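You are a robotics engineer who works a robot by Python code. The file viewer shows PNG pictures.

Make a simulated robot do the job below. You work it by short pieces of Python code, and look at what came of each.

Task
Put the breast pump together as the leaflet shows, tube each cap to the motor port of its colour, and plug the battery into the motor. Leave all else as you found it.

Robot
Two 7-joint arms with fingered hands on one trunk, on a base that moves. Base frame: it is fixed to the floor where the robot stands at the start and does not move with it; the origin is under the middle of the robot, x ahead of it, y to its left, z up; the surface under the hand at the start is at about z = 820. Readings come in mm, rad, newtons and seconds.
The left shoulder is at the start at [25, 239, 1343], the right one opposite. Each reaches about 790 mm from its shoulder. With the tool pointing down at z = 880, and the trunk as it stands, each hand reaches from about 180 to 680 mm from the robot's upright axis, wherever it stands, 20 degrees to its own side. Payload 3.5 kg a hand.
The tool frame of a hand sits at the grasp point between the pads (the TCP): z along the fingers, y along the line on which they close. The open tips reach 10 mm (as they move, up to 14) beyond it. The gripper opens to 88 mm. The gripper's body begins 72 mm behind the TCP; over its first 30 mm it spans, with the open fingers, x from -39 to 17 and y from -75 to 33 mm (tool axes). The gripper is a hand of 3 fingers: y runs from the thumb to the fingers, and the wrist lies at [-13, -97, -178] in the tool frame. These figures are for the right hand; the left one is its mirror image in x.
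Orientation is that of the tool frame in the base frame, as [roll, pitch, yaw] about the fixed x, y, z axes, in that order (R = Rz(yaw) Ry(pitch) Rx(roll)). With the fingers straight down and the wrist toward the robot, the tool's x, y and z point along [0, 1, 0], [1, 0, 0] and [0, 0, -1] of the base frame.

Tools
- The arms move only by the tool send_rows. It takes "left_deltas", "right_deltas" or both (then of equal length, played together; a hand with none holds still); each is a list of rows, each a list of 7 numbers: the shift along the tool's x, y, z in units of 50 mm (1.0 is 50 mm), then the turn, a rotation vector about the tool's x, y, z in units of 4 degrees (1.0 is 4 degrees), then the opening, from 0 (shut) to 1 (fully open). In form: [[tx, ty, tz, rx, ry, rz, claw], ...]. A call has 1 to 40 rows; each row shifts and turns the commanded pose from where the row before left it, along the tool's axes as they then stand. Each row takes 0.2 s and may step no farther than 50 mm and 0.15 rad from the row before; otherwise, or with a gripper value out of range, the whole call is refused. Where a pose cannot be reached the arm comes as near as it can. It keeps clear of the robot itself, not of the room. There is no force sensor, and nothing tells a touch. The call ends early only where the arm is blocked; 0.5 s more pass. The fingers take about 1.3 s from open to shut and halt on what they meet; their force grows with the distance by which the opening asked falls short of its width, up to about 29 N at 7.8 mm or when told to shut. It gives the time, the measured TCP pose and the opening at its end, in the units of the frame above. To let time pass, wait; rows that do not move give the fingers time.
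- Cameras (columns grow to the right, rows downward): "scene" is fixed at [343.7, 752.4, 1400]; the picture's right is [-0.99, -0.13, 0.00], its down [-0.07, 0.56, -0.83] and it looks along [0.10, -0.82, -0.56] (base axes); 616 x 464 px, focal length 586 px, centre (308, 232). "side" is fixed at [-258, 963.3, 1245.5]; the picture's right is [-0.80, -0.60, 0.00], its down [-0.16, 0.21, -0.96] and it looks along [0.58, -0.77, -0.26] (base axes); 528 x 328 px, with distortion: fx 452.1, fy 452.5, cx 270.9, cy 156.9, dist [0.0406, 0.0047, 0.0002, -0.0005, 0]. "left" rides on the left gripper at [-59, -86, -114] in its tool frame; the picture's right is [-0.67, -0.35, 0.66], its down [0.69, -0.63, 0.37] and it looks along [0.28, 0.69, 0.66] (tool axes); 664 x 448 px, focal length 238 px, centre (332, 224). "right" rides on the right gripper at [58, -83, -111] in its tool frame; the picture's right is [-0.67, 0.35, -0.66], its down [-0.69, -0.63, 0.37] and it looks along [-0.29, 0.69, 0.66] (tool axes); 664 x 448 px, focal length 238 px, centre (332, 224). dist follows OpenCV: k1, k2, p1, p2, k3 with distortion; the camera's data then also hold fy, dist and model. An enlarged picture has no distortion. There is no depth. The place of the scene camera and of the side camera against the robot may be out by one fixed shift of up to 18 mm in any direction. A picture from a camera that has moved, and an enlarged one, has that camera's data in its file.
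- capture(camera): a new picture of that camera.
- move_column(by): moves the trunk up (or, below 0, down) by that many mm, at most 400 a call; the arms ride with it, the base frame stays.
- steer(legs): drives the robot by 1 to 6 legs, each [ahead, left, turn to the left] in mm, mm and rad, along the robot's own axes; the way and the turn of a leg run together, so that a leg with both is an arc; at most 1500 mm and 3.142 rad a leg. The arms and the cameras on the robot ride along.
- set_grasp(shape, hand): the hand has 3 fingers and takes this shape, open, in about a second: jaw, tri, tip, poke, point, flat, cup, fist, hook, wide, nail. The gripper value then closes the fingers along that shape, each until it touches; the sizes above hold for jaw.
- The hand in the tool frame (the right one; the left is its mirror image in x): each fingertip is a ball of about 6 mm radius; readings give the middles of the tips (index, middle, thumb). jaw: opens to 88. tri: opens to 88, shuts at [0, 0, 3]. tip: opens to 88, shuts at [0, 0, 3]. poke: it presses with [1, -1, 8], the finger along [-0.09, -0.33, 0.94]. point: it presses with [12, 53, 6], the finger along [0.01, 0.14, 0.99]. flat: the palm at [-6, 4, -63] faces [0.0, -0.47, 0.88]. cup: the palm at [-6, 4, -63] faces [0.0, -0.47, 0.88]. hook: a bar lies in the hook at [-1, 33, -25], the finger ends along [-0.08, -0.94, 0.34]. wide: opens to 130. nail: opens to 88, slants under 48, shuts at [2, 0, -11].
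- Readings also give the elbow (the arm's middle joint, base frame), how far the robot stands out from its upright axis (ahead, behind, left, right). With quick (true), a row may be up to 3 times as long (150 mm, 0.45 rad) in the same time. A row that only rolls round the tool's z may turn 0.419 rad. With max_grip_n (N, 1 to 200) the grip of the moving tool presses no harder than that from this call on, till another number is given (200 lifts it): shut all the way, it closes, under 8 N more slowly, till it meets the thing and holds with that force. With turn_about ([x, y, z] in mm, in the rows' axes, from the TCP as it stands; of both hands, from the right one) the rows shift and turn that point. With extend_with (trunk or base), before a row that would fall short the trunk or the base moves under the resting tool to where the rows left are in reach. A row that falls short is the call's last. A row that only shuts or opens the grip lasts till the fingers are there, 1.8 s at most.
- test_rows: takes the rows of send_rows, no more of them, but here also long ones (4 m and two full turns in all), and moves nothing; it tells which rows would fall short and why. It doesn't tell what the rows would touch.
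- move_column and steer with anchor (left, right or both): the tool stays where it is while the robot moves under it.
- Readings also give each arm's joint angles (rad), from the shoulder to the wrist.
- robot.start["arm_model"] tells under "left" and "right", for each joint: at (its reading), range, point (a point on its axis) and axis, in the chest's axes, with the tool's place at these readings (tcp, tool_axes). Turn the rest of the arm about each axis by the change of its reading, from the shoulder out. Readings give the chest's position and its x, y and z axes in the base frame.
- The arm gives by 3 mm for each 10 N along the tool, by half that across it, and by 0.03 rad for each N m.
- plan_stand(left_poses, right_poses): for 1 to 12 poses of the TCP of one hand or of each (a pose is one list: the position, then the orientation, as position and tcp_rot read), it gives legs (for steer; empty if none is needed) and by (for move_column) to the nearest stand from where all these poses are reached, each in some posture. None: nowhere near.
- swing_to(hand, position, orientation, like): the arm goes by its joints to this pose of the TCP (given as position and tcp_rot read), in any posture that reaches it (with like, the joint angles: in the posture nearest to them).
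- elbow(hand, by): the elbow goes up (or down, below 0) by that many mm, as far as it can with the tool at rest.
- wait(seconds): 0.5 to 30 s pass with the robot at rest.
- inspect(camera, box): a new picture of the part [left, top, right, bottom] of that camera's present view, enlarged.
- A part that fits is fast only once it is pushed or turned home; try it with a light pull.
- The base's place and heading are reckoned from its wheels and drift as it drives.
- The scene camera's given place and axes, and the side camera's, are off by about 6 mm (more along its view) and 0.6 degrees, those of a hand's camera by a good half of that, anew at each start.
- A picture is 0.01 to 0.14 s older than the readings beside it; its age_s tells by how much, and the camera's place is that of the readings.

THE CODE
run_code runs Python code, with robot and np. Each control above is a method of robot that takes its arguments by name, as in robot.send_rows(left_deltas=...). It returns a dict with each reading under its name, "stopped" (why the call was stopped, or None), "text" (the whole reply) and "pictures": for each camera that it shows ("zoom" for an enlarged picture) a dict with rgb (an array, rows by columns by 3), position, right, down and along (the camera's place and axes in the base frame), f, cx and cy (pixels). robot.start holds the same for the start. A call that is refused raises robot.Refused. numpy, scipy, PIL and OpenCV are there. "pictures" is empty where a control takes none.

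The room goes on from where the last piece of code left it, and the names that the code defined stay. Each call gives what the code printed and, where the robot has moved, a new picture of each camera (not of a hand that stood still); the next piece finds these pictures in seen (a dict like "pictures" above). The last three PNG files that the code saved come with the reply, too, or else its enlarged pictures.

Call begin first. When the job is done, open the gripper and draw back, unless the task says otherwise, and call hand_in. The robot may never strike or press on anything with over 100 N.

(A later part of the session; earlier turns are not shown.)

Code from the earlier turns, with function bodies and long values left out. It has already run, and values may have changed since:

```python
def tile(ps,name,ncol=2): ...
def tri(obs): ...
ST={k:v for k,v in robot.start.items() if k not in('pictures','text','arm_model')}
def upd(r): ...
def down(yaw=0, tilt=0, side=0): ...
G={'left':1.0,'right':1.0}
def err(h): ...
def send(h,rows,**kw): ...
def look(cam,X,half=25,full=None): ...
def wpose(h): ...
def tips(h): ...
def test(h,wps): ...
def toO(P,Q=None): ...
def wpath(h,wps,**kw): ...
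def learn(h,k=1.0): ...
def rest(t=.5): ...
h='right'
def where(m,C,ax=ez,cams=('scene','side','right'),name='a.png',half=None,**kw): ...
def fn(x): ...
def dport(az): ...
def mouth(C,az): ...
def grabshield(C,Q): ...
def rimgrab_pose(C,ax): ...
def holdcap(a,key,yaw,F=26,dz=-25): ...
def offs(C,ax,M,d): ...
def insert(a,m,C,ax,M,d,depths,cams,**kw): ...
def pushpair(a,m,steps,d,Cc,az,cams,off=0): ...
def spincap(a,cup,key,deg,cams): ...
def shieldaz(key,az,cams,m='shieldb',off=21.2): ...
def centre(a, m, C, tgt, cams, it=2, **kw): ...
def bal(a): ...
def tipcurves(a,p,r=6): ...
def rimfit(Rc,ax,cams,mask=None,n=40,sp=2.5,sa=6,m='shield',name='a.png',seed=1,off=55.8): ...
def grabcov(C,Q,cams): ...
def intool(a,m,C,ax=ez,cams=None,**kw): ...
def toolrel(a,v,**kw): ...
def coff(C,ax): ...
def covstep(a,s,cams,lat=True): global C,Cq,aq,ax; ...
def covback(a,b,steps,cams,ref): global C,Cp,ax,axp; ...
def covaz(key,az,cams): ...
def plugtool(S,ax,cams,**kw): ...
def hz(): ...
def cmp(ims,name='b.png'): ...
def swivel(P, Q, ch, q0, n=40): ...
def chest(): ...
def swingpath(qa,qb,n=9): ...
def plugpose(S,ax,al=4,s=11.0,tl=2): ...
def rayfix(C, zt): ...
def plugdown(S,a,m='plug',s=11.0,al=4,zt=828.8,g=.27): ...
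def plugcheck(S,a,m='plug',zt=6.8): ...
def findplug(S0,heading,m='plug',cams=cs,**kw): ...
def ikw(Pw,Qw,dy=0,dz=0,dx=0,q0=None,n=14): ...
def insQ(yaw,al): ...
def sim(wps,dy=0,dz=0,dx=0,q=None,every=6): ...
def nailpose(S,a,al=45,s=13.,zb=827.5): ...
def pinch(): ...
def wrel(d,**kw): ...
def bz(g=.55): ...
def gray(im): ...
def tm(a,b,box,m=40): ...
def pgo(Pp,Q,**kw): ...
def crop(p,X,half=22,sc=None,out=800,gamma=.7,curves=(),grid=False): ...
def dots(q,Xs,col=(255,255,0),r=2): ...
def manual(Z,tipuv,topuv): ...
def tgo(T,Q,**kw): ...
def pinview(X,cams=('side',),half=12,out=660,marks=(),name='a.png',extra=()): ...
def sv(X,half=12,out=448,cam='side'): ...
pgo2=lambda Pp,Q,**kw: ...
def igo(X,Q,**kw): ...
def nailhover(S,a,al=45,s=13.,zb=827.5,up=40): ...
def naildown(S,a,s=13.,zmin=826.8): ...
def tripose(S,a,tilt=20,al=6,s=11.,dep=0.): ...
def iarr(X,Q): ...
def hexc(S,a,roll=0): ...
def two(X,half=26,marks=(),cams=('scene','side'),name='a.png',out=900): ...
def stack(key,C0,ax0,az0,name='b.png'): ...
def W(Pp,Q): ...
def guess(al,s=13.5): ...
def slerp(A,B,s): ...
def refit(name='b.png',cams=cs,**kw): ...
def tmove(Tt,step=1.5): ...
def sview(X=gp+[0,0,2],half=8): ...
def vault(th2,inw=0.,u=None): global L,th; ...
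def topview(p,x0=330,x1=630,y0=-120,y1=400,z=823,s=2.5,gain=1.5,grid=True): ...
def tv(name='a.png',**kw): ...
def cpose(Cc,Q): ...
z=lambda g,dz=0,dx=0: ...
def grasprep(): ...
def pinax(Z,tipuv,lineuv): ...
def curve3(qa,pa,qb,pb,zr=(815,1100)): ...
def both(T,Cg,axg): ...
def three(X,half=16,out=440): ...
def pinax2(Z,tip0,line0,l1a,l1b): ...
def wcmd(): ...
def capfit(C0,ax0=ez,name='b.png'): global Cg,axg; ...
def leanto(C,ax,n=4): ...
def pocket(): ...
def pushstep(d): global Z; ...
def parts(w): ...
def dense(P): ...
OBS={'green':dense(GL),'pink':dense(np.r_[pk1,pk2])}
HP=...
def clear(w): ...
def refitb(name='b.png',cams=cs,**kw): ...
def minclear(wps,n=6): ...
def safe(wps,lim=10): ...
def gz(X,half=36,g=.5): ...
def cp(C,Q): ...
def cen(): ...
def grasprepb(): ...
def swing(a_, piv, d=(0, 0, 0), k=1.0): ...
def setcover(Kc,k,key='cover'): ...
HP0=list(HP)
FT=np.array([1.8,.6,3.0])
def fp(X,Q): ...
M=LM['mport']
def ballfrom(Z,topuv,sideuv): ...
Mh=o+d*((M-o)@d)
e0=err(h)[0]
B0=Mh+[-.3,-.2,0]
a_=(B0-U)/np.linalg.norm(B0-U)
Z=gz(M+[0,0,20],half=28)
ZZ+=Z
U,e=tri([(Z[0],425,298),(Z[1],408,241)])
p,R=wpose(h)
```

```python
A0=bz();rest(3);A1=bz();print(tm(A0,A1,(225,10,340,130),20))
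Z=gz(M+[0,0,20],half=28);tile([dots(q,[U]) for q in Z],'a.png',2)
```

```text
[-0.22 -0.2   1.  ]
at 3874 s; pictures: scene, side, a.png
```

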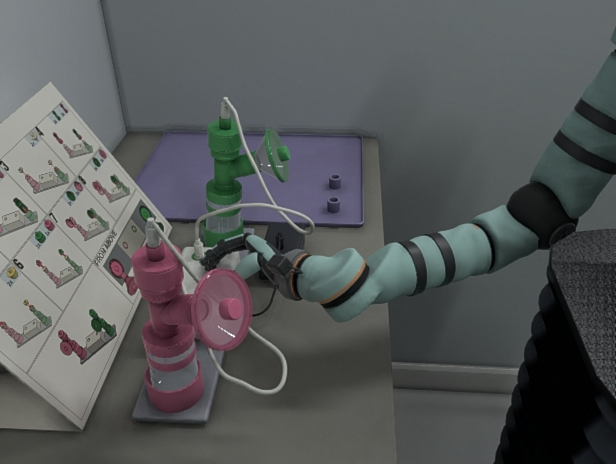

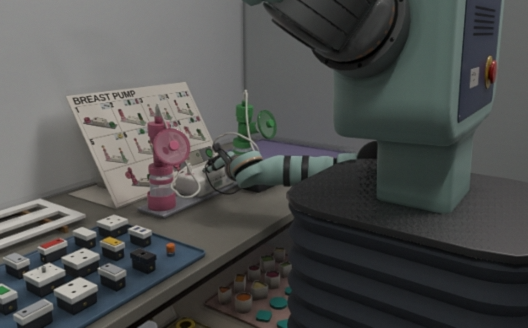

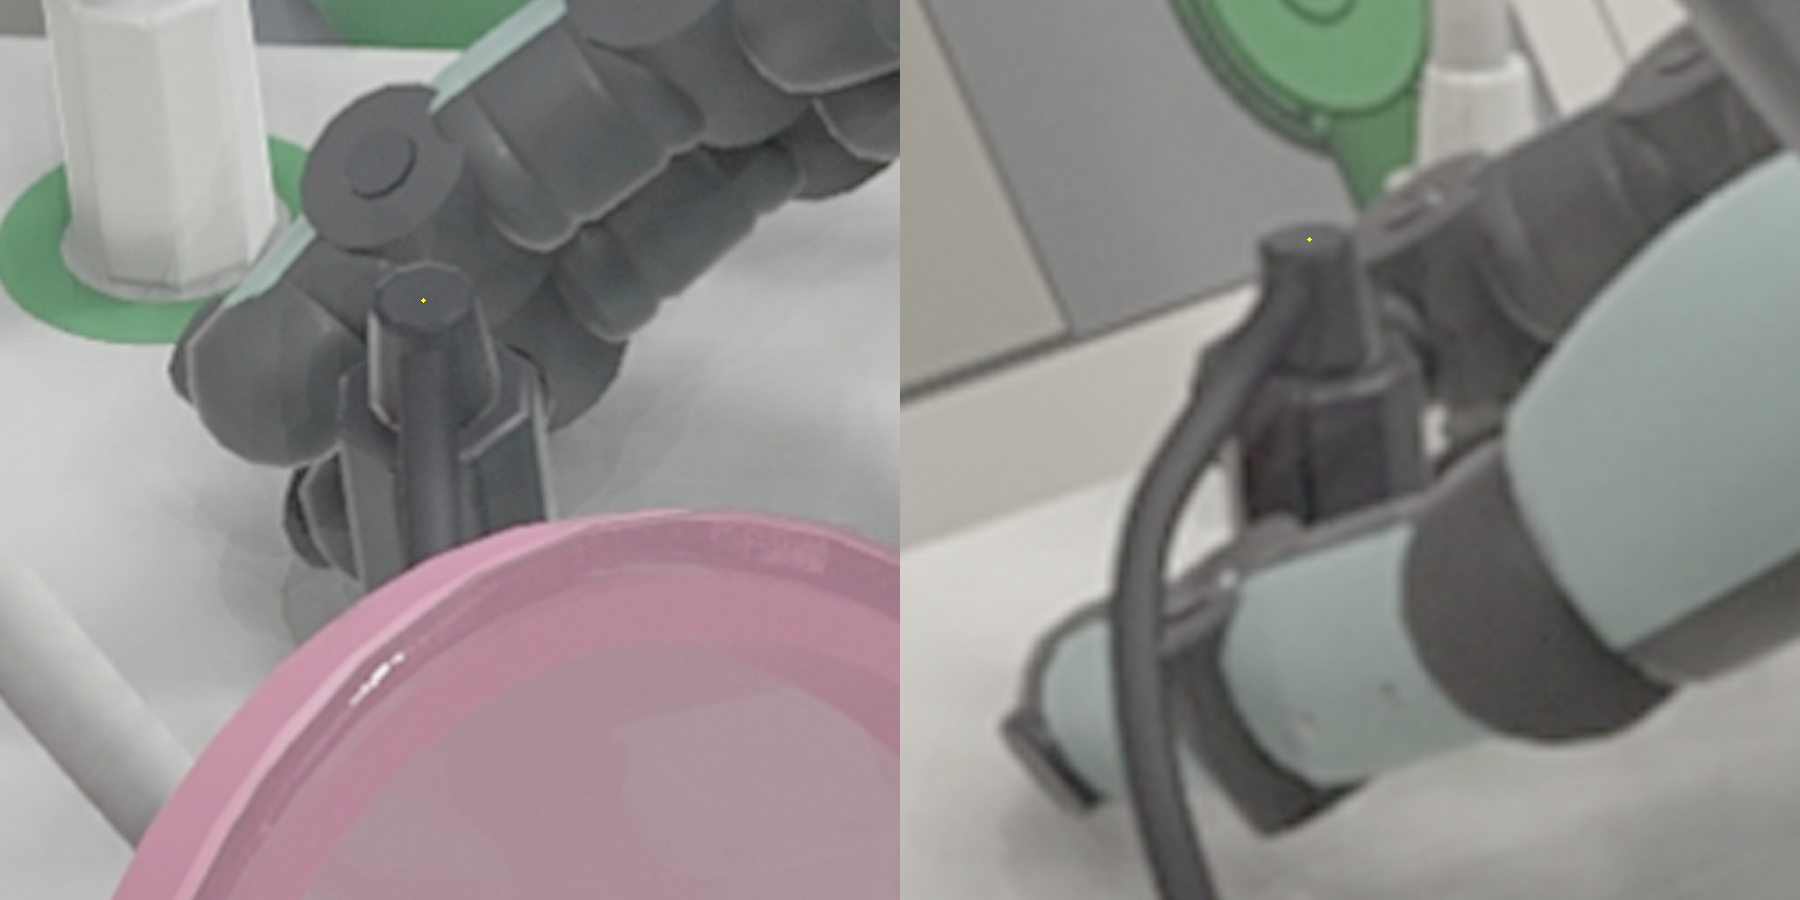

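```python
send(h,[[0,0,0,0,0,0,.19],[0,0,0,0,0,0,.21],[0,0,0,0,0,0,.21]]);G[h]=.21
b=np.array([-.97,-.24,0])
wrel(b*9+[0,-.5,.5],step=1.5);Z0=gz(M+[0,0,20],half=34)
wrel(b*12+[0,0,.5],step=2.5);wrel([-14,4,0],step=4);print(clear(wpose(h)))
Z=gz(M+[0,0,20],half=34);tile([dots(q,[U,Mh]) for q in Z0+Z],'a.png',2)
```

```text
green 12 back | pink 69 cam | cover 96 kn
at 3880 s; pictures: scene, right, side, a.png
```

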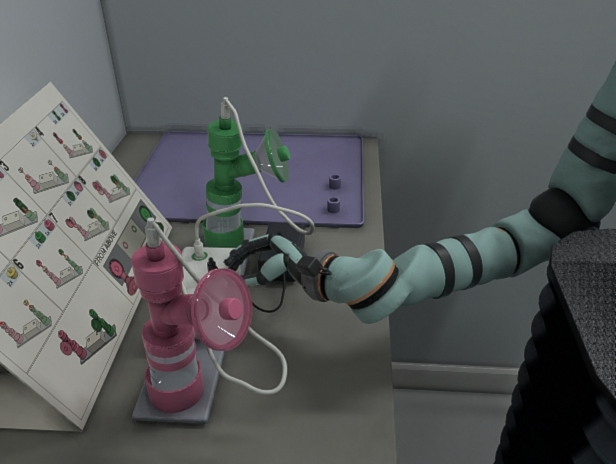

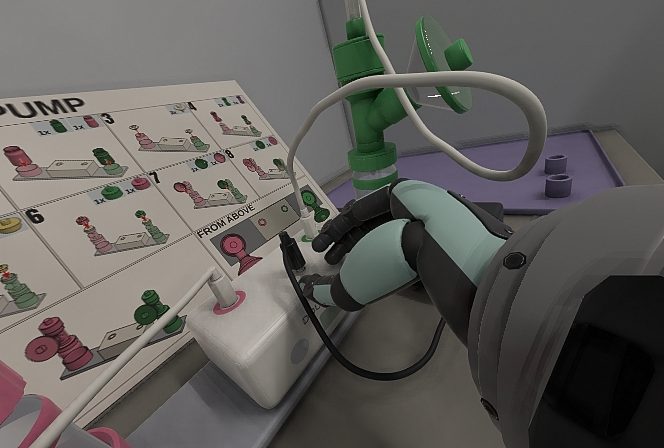

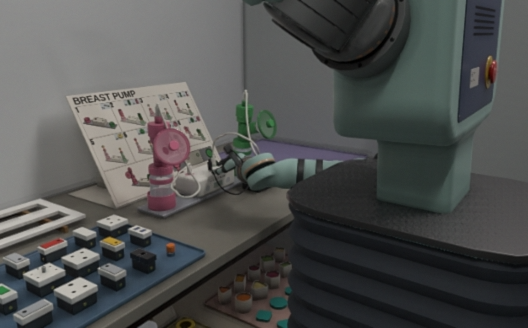

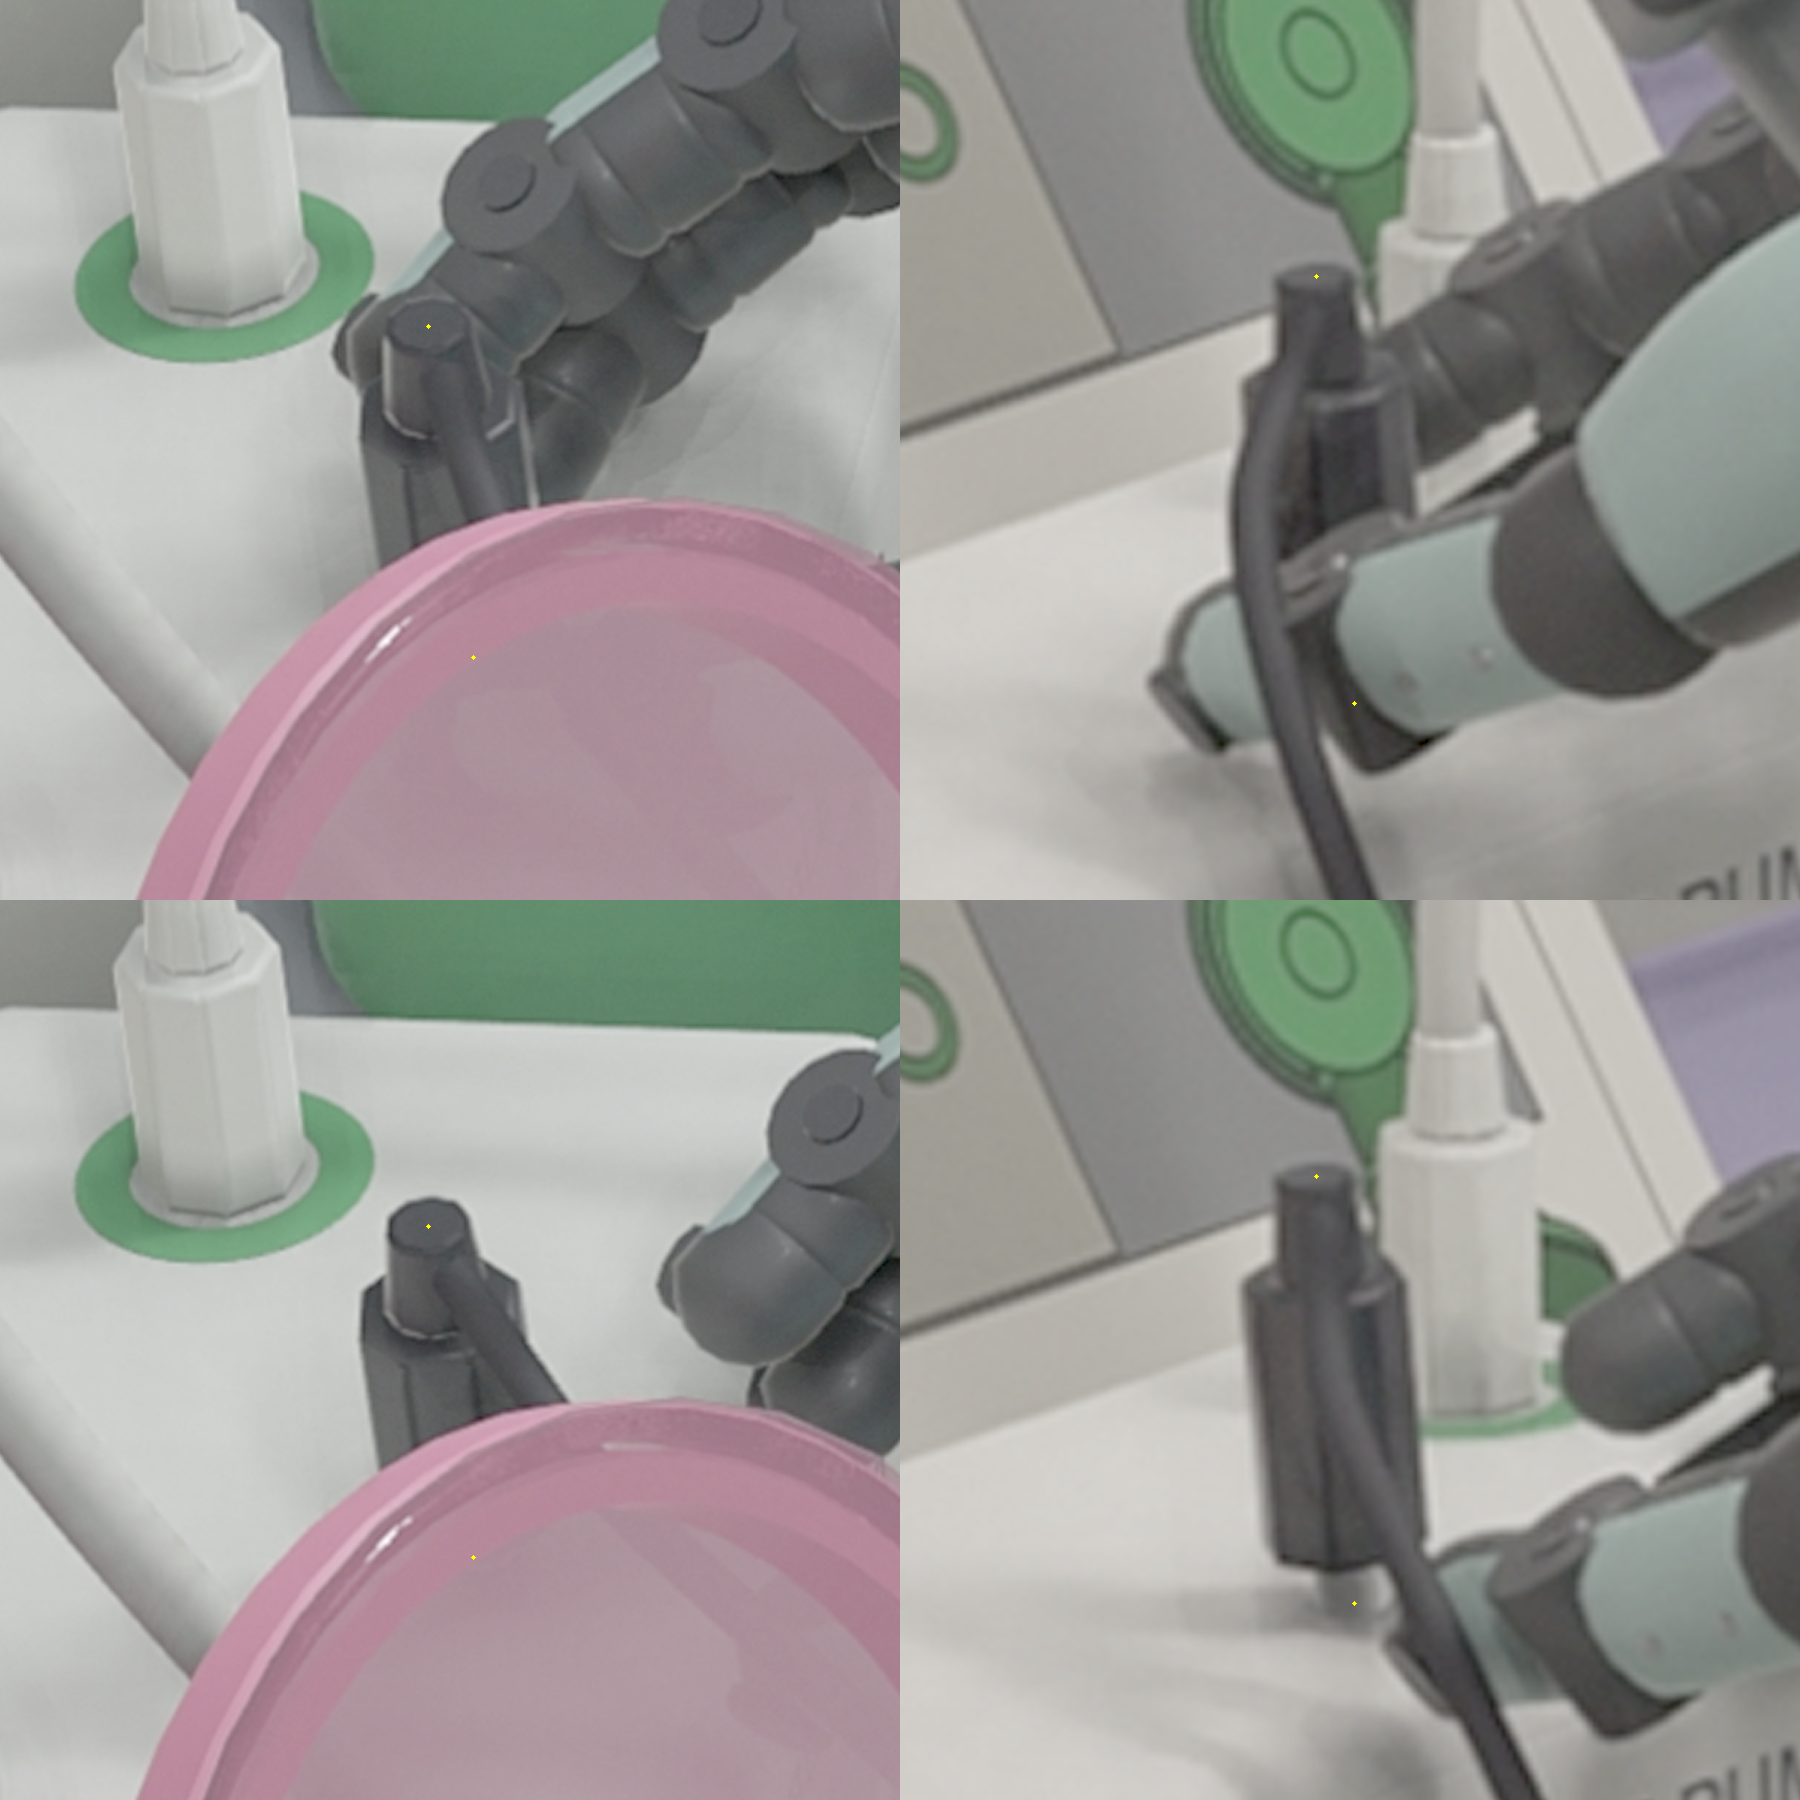

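```python
send(h,[[0,0,0,0,0,0,float(g)] for g in (.17,.13,.09,.05,.05)],max_grip_n=6);G[h]=.05;rest()
print(tips(h))
Z0=gz(M+[-20,10,15],half=45)
wrel([-2,-1,9],step=2);print(clear(wpose(h)))
Z=gz(M+[-20,10,15],half=45);tile([dots(q,[U,Mh]) for q in Z0+Z],'a.png',2)
```

```text
[[540.17 142.09 903.34]
 [534.93 138.06 890.1 ]
 [533.34 156.36 892.85]]
green 9 back | pink 74 cam | cover 91 kn
at 3885 s; pictures: scene, right, side, a.png
```

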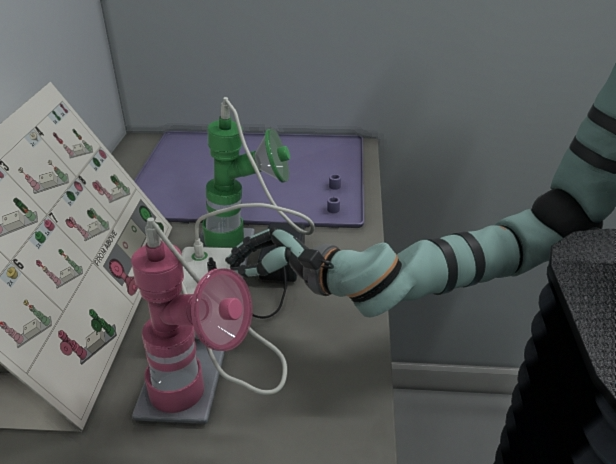

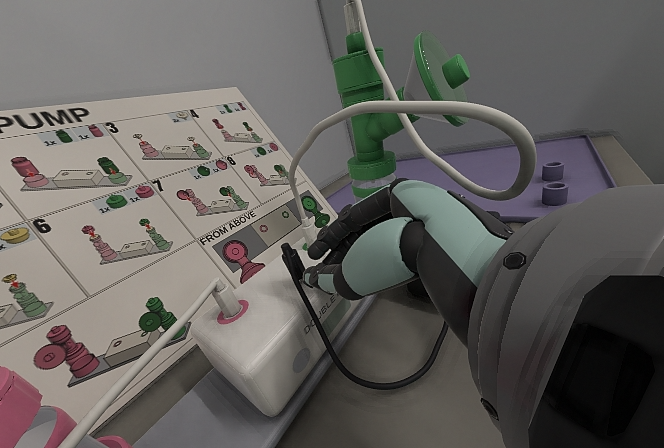

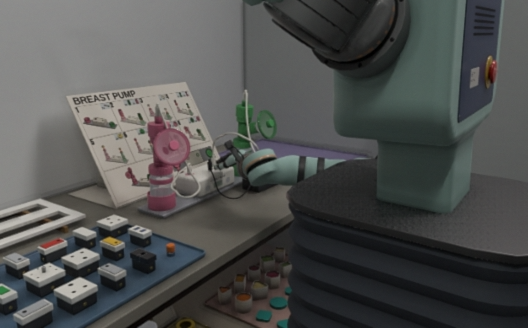

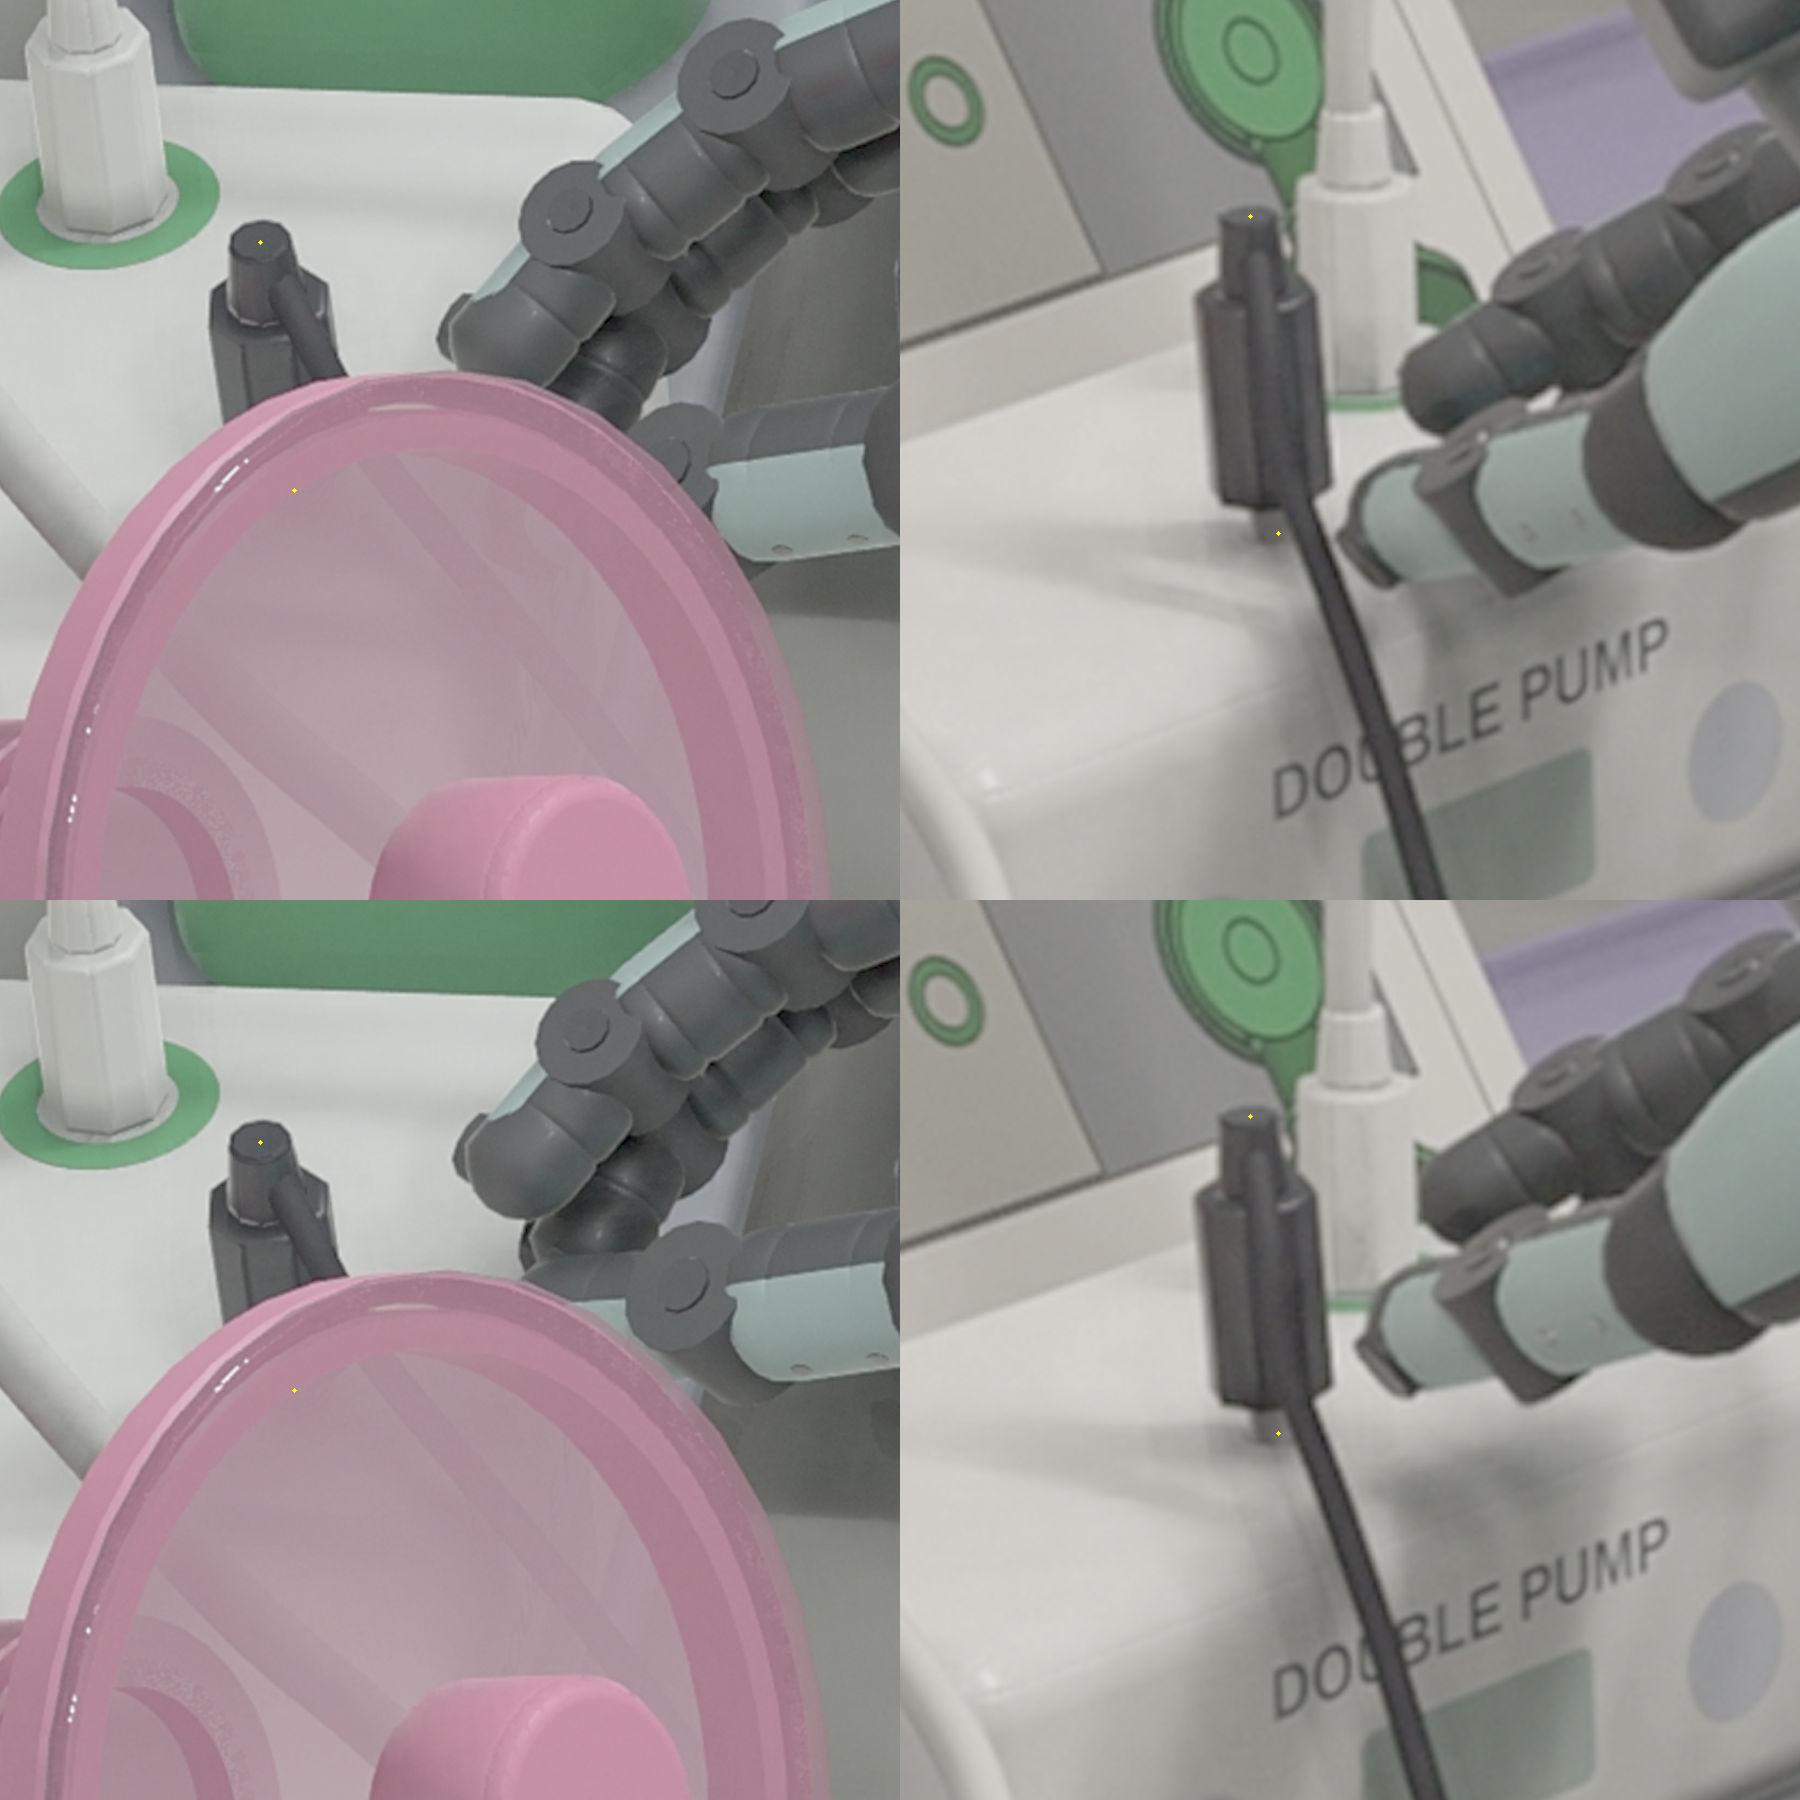

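```python
HPK=[('ik',[10,25,-66],9),('mk',[-8,28,-67],9),('ipr',[9,22,-46],8),('mpr',[-7,29,-46],8),('mp',[-6,28,-25],8),('ip',[8,18,-28],8),('back',[0,8,-85],22)]+HP0[4:]
HP[:]=HPK
setcover(np.array([478,305,1000.]),[-.94,0,.33],'pcover')
best=[]
for yaw in (-25,-15,-5,5):
  for tl in (25,35,45):
    for sd_ in (0,-10,-20):
        Qp=down(yaw,tl,sd_);P=U+[0,0,6+3]-Qp@FT
        m=min(np.linalg.norm(O-(P_+Qp@np.array(c,float)),axis=1).min()-r-2.5 for P_ in (P,P+[0,-3,-10]) for O in OBS.values() for n,c,r in HP)
        fd=Qp@np.array([-.09,-.33,.94])
        if m>8: best.append((round(float(m),1),yaw,tl,sd_,round(np.degrees(np.arccos(-fd[2]))),test(h,[toO(P+[-30,10,5],Qp),toO(P,Qp)])[:9]))
for b_ in sorted(best,reverse=True): print(b_)
```

```text
(27.3, -5, 45, -20, 33, 'every row')
(15.4, -15, 45, -10, 29, 'every row')
(12.2, -5, 35, -20, 27, 'every row')
(11.3, 5, 25, -20, 24, 'every row')
(10.0, 5, 45, -20, 33, 'every row')
(8.6, 5, 35, -20, 27, 'every row')
(8.2, -5, 45, -10, 29, 'every row')
at 3885 s; pictures: scene, side
```

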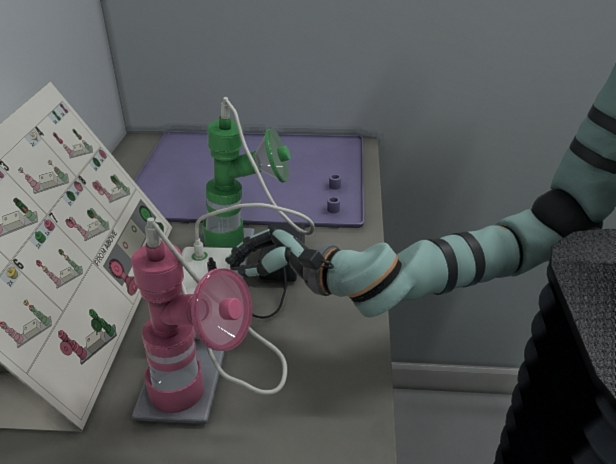

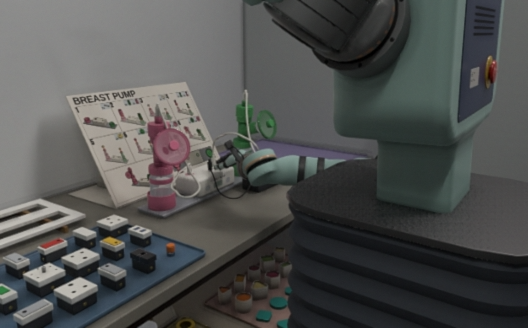

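```python
Cp,axp=where('cap',np.array([568,309,1052.]),np.array([-.04,0,1]),cams=('scene','side'),name='b.png',n=30,sp=3,sa=2,ranges=(5,3,2,1,.6));print('base',Cp-222*axp)
Zc=gz([490,320,1005],half=70);tile(Zc,'a.png',2)
```

```text
cap score 195/380 C [ 564.54  305.52 1052.77] ax [-2.06  0.47 87.88]
base [572.54 303.68 830.92]
at 3885 s; pictures: b.png, a.png
```

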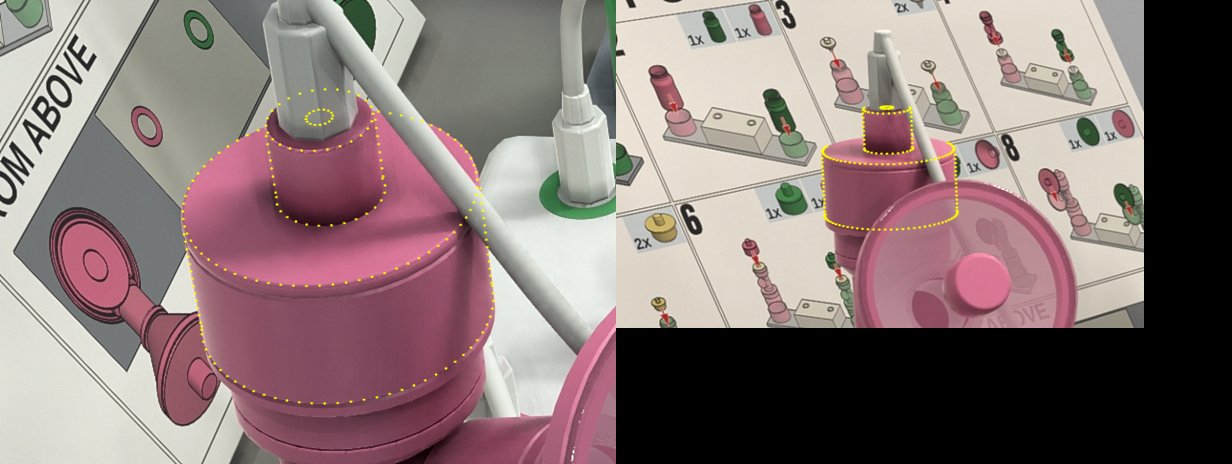

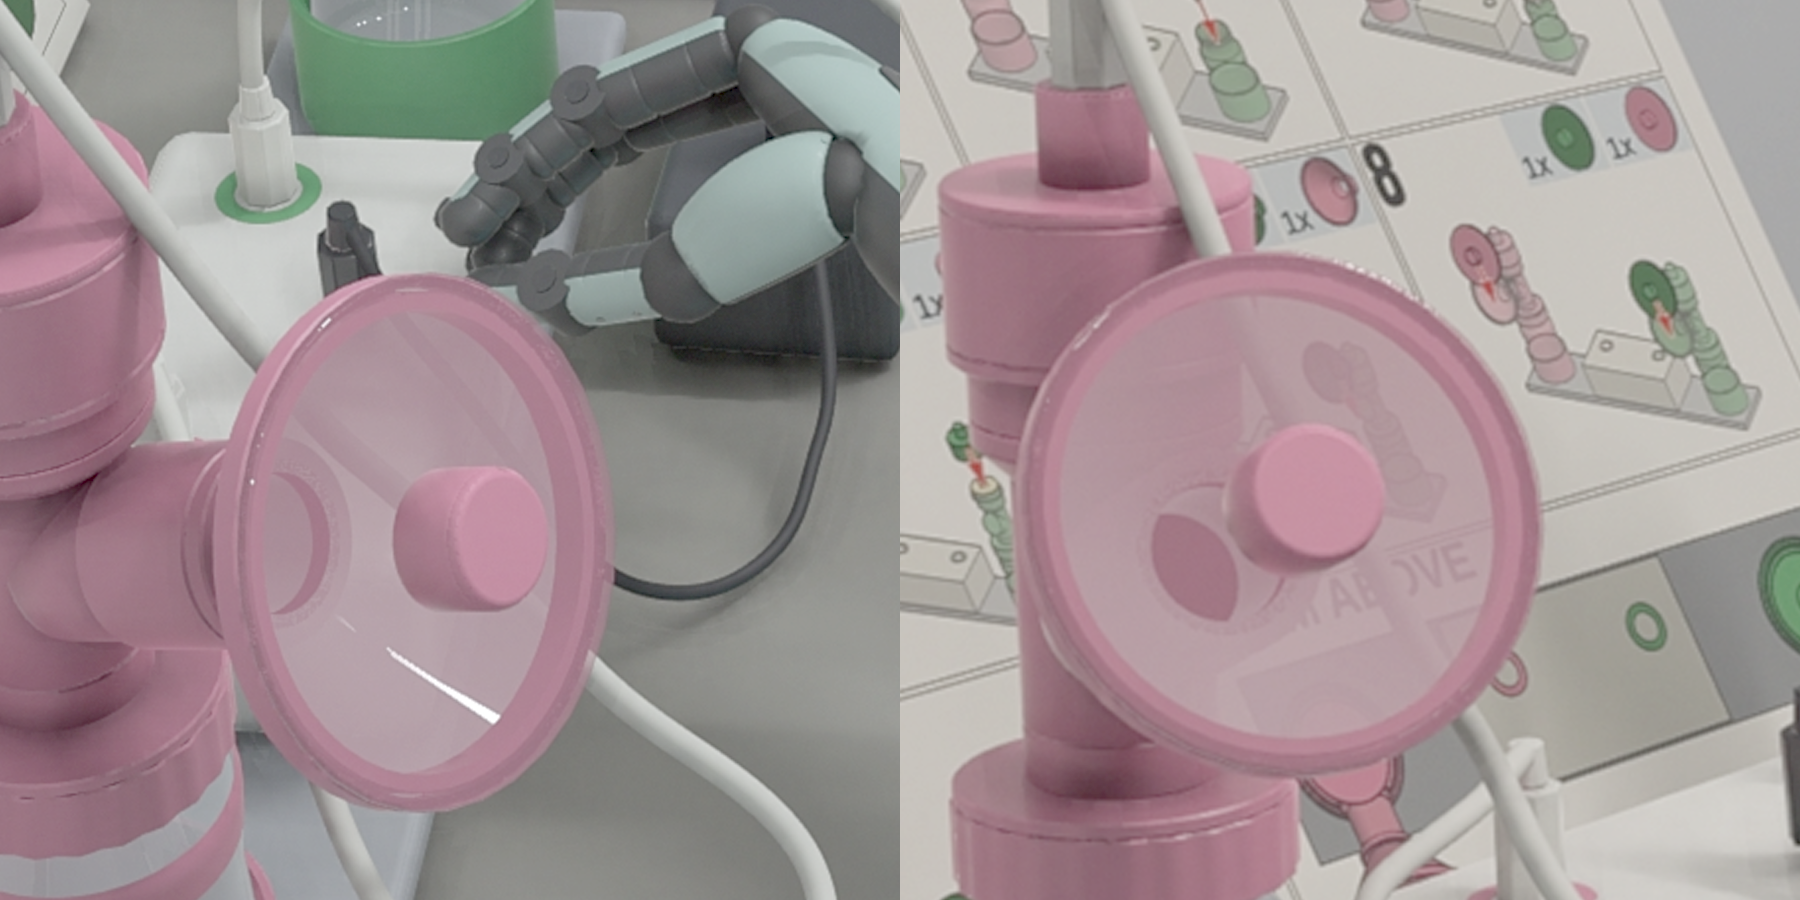

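```python
Kk,e=tri([(Zc[0],492,537),(Zc[1],418,491)]);print(Kk,e)
az0=np.degrees(np.arctan2(*(Cp-Kk)[[1,0]]));print(az0)
Cp,axp,azp=stack('pink',Cp,axp,az0,name='b.png')
```

```text
[ 479.44  336.25 1002.96] [0.31 0.31]
-19.85462983346823
cap score 198/380 C [ 564.45  305.5  1052.78] ax [-2.16  0.39 87.81]
cov score 154/338 C [ 477.62  337.23 1003.88] ax [-59.47  15.87  25.35]
az -19.9 base [572.82 303.98 830.94]
  along -52.5 lateral [ 0.41 -0.15  0.93] angle 3.2
at 3885 s; pictures: b.png, c.png
```

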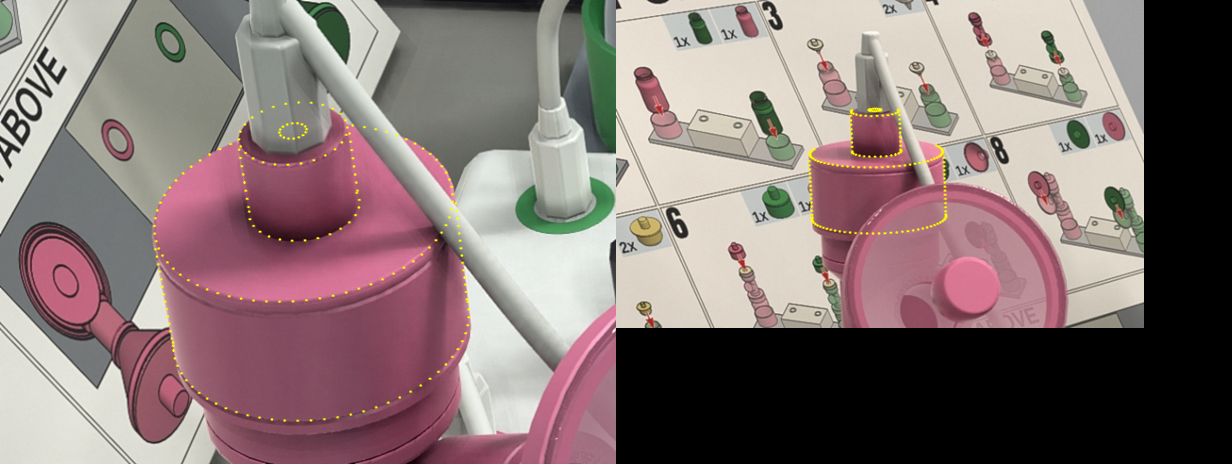

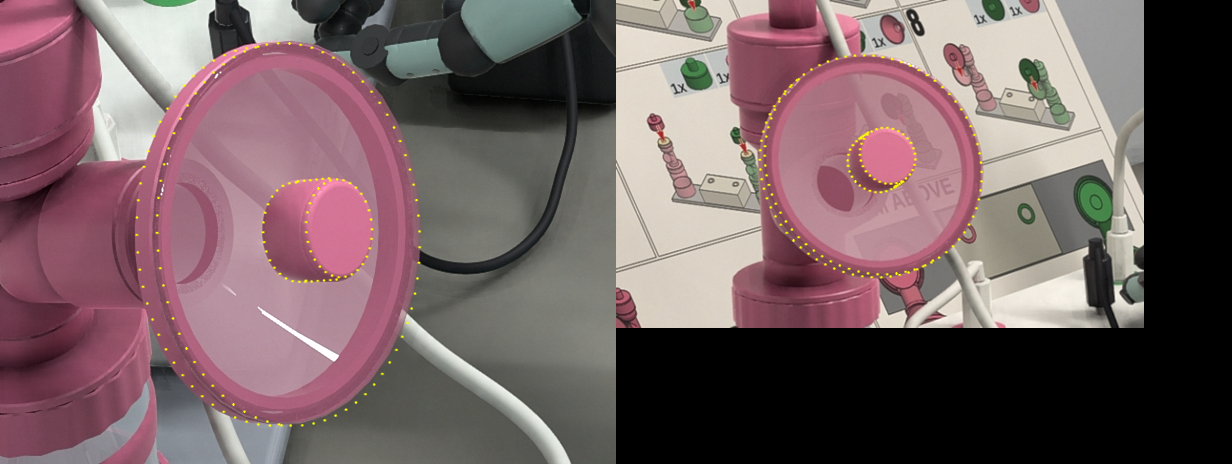

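```python
setcover(np.array([477.6,337.2,1003.9]),np.sin(np.radians([-59.5,15.9,25.35])),'pcover')
best=[]
for yaw in (-20,-12,-5,2):
  for tl in (25,32,40):
    for sd_ in (-8,-14,-20):
        Qp=down(yaw,tl,sd_);P=U+[0,0,6+3]-Qp@FT
        m=min(np.linalg.norm(O-(P_+Qp@np.array(c,float)),axis=1).min()-r-2.5 for P_ in (P,P+[0,-3,-10]) for O in OBS.values() for n,c,r in HP)
        fd=Qp@np.array([-.09,-.33,.94])
        if m>10: best.append((round(float(m),1),yaw,tl,sd_,round(np.degrees(np.arccos(-fd[2])))))
for b_ in sorted(best,reverse=True): print(b_)
```

```text
(25.8, -5, 40, -20, 30)
(24.8, -5, 25, -20, 24)
(24.3, -5, 32, -20, 26)
(23.5, -12, 32, -14, 22)
(23.1, -12, 25, -14, 19)
(21.8, -12, 40, -14, 27)
(20.5, -20, 25, -8, 14)
(18.4, -20, 32, -8, 18)
(15.3, 2, 25, -20, 24)
(14.6, -20, 40, -8, 24)
(14.5, -12, 25, -20, 24)
(14.3, -12, 40, -8, 24)
(14.2, -5, 40, -14, 27)
(14.0, -5, 25, -14, 19)
(13.9, 2, 40, -20, 30)
(13.7, 2, 32, -20, 26)
(12.9, -5, 32, -14, 22)
(12.3, -12, 25, -8, 14)
(12.1, -12, 32, -8, 18)
(12.1, -12, 32, -20, 26)
(11.4, -12, 40, -20, 30)
at 3885 s; pictures: none, as the robot has not moved
```

```python
Qp=down(-11,32,-15);P=U+[0,0,6+3]-Qp@FT;p,R=wpose(h)
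P1=np.array([512,178,925.])
wps=[(p+[-10,8,4],R),(p+[-16,24,14],slerp(R,Qp,.2)),(P1+[0,2,-2],slerp(R,Qp,.6)),(P1,Qp)]
for w in wps: print(clear(w))
if safe(wps+[(P+[-12,6,4],Qp),(P,Qp)],8):
    wpath(h,wps,step=7,astep=4,quiet=True);rest()
    upd(robot.set_grasp(shape='poke',hand='right'));G[h]=1.0
    send(h,[[0,0,0,0,0,0,1.0]],max_grip_n=200);rest();learn(h)
    wpath(h,[(P+[-12,6,5],Qp),(P+[0,0,2],Qp)],step=6,quiet=True);rest();learn(h)
    print(tips(h)[0],U,ST['right_elbow'])
    Z=gz(U,half=28);tile([dots(q,[U,tips(h)[0]]) for q in Z],'a.png',2)
```

```text
green 2 back | pink 75 cam | cover 97 mk | pcover 56 cam
green 7 back | pink 63 cam | cover 107 mk | pcover 37 cam
green 29 mk | pink 41 cam | cover 131 mk | pcover 23 cam
green 52 mp | pink 28 cam | cover 156 mp | pcover 31 cam
(1, 'green', 'back', array([519., 159., 913.])) every row is in reach
at 3885 s; pictures: scene, side
```

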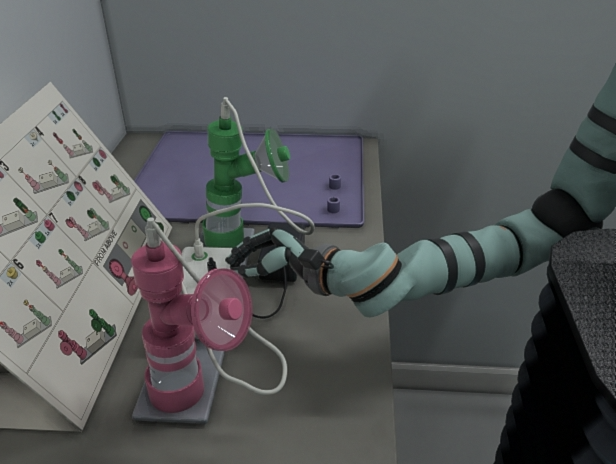

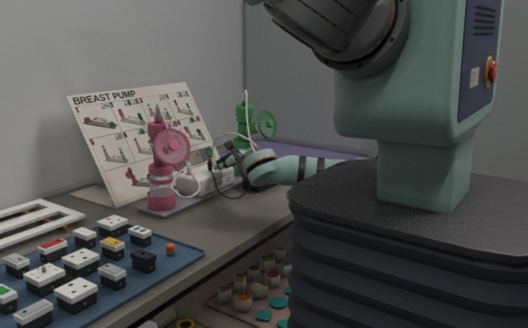

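```python
wps=[(p+[-5,18,1],R),(p+[-14,34,10],slerp(R,Qp,.2)),(P1+[0,4,-2],slerp(R,Qp,.6)),(P1,Qp)]
for w in wps: print(clear(w))
print(clear((p,R)))
if safe(wps+[(P+[-12,6,4],Qp),(P,Qp)],3):
    wpath(h,wps,step=7,astep=4,quiet=True);rest()
    upd(robot.set_grasp(shape='poke',hand='right'));G[h]=1.0
    send(h,[[0,0,0,0,0,0,1.0]],max_grip_n=200);rest();learn(h)
    wpath(h,[(P+[-12,6,5],Qp),(P+[0,0,2],Qp)],step=6,quiet=True);rest();learn(h)
    print(tips(h)[0],U,ST['right_elbow'])
    Z=gz(U,half=28);tile([dots(q,[U,tips(h)[0]]) for q in Z],'a.png',2)
```

```text
green 13 back | pink 64 cam | cover 107 mk | pcover 45 cam
green 18 back | pink 54 cam | cover 117 mk | pcover 29 cam
green 31 mk | pink 40 cam | cover 133 mk | pcover 22 cam
green 52 mp | pink 28 cam | cover 156 mp | pcover 31 cam
green 4 back | pink 74 cam | cover 92 mk | pcover 59 cam
(6, 'green', 'back', array([530., 149., 905.])) every row is in reach
[563.5  149.25 924.59] [563.56 147.78 915.86] [178.3, 24.1, 998.5]
at 3897 s; pictures: scene, right, side, a.png
```

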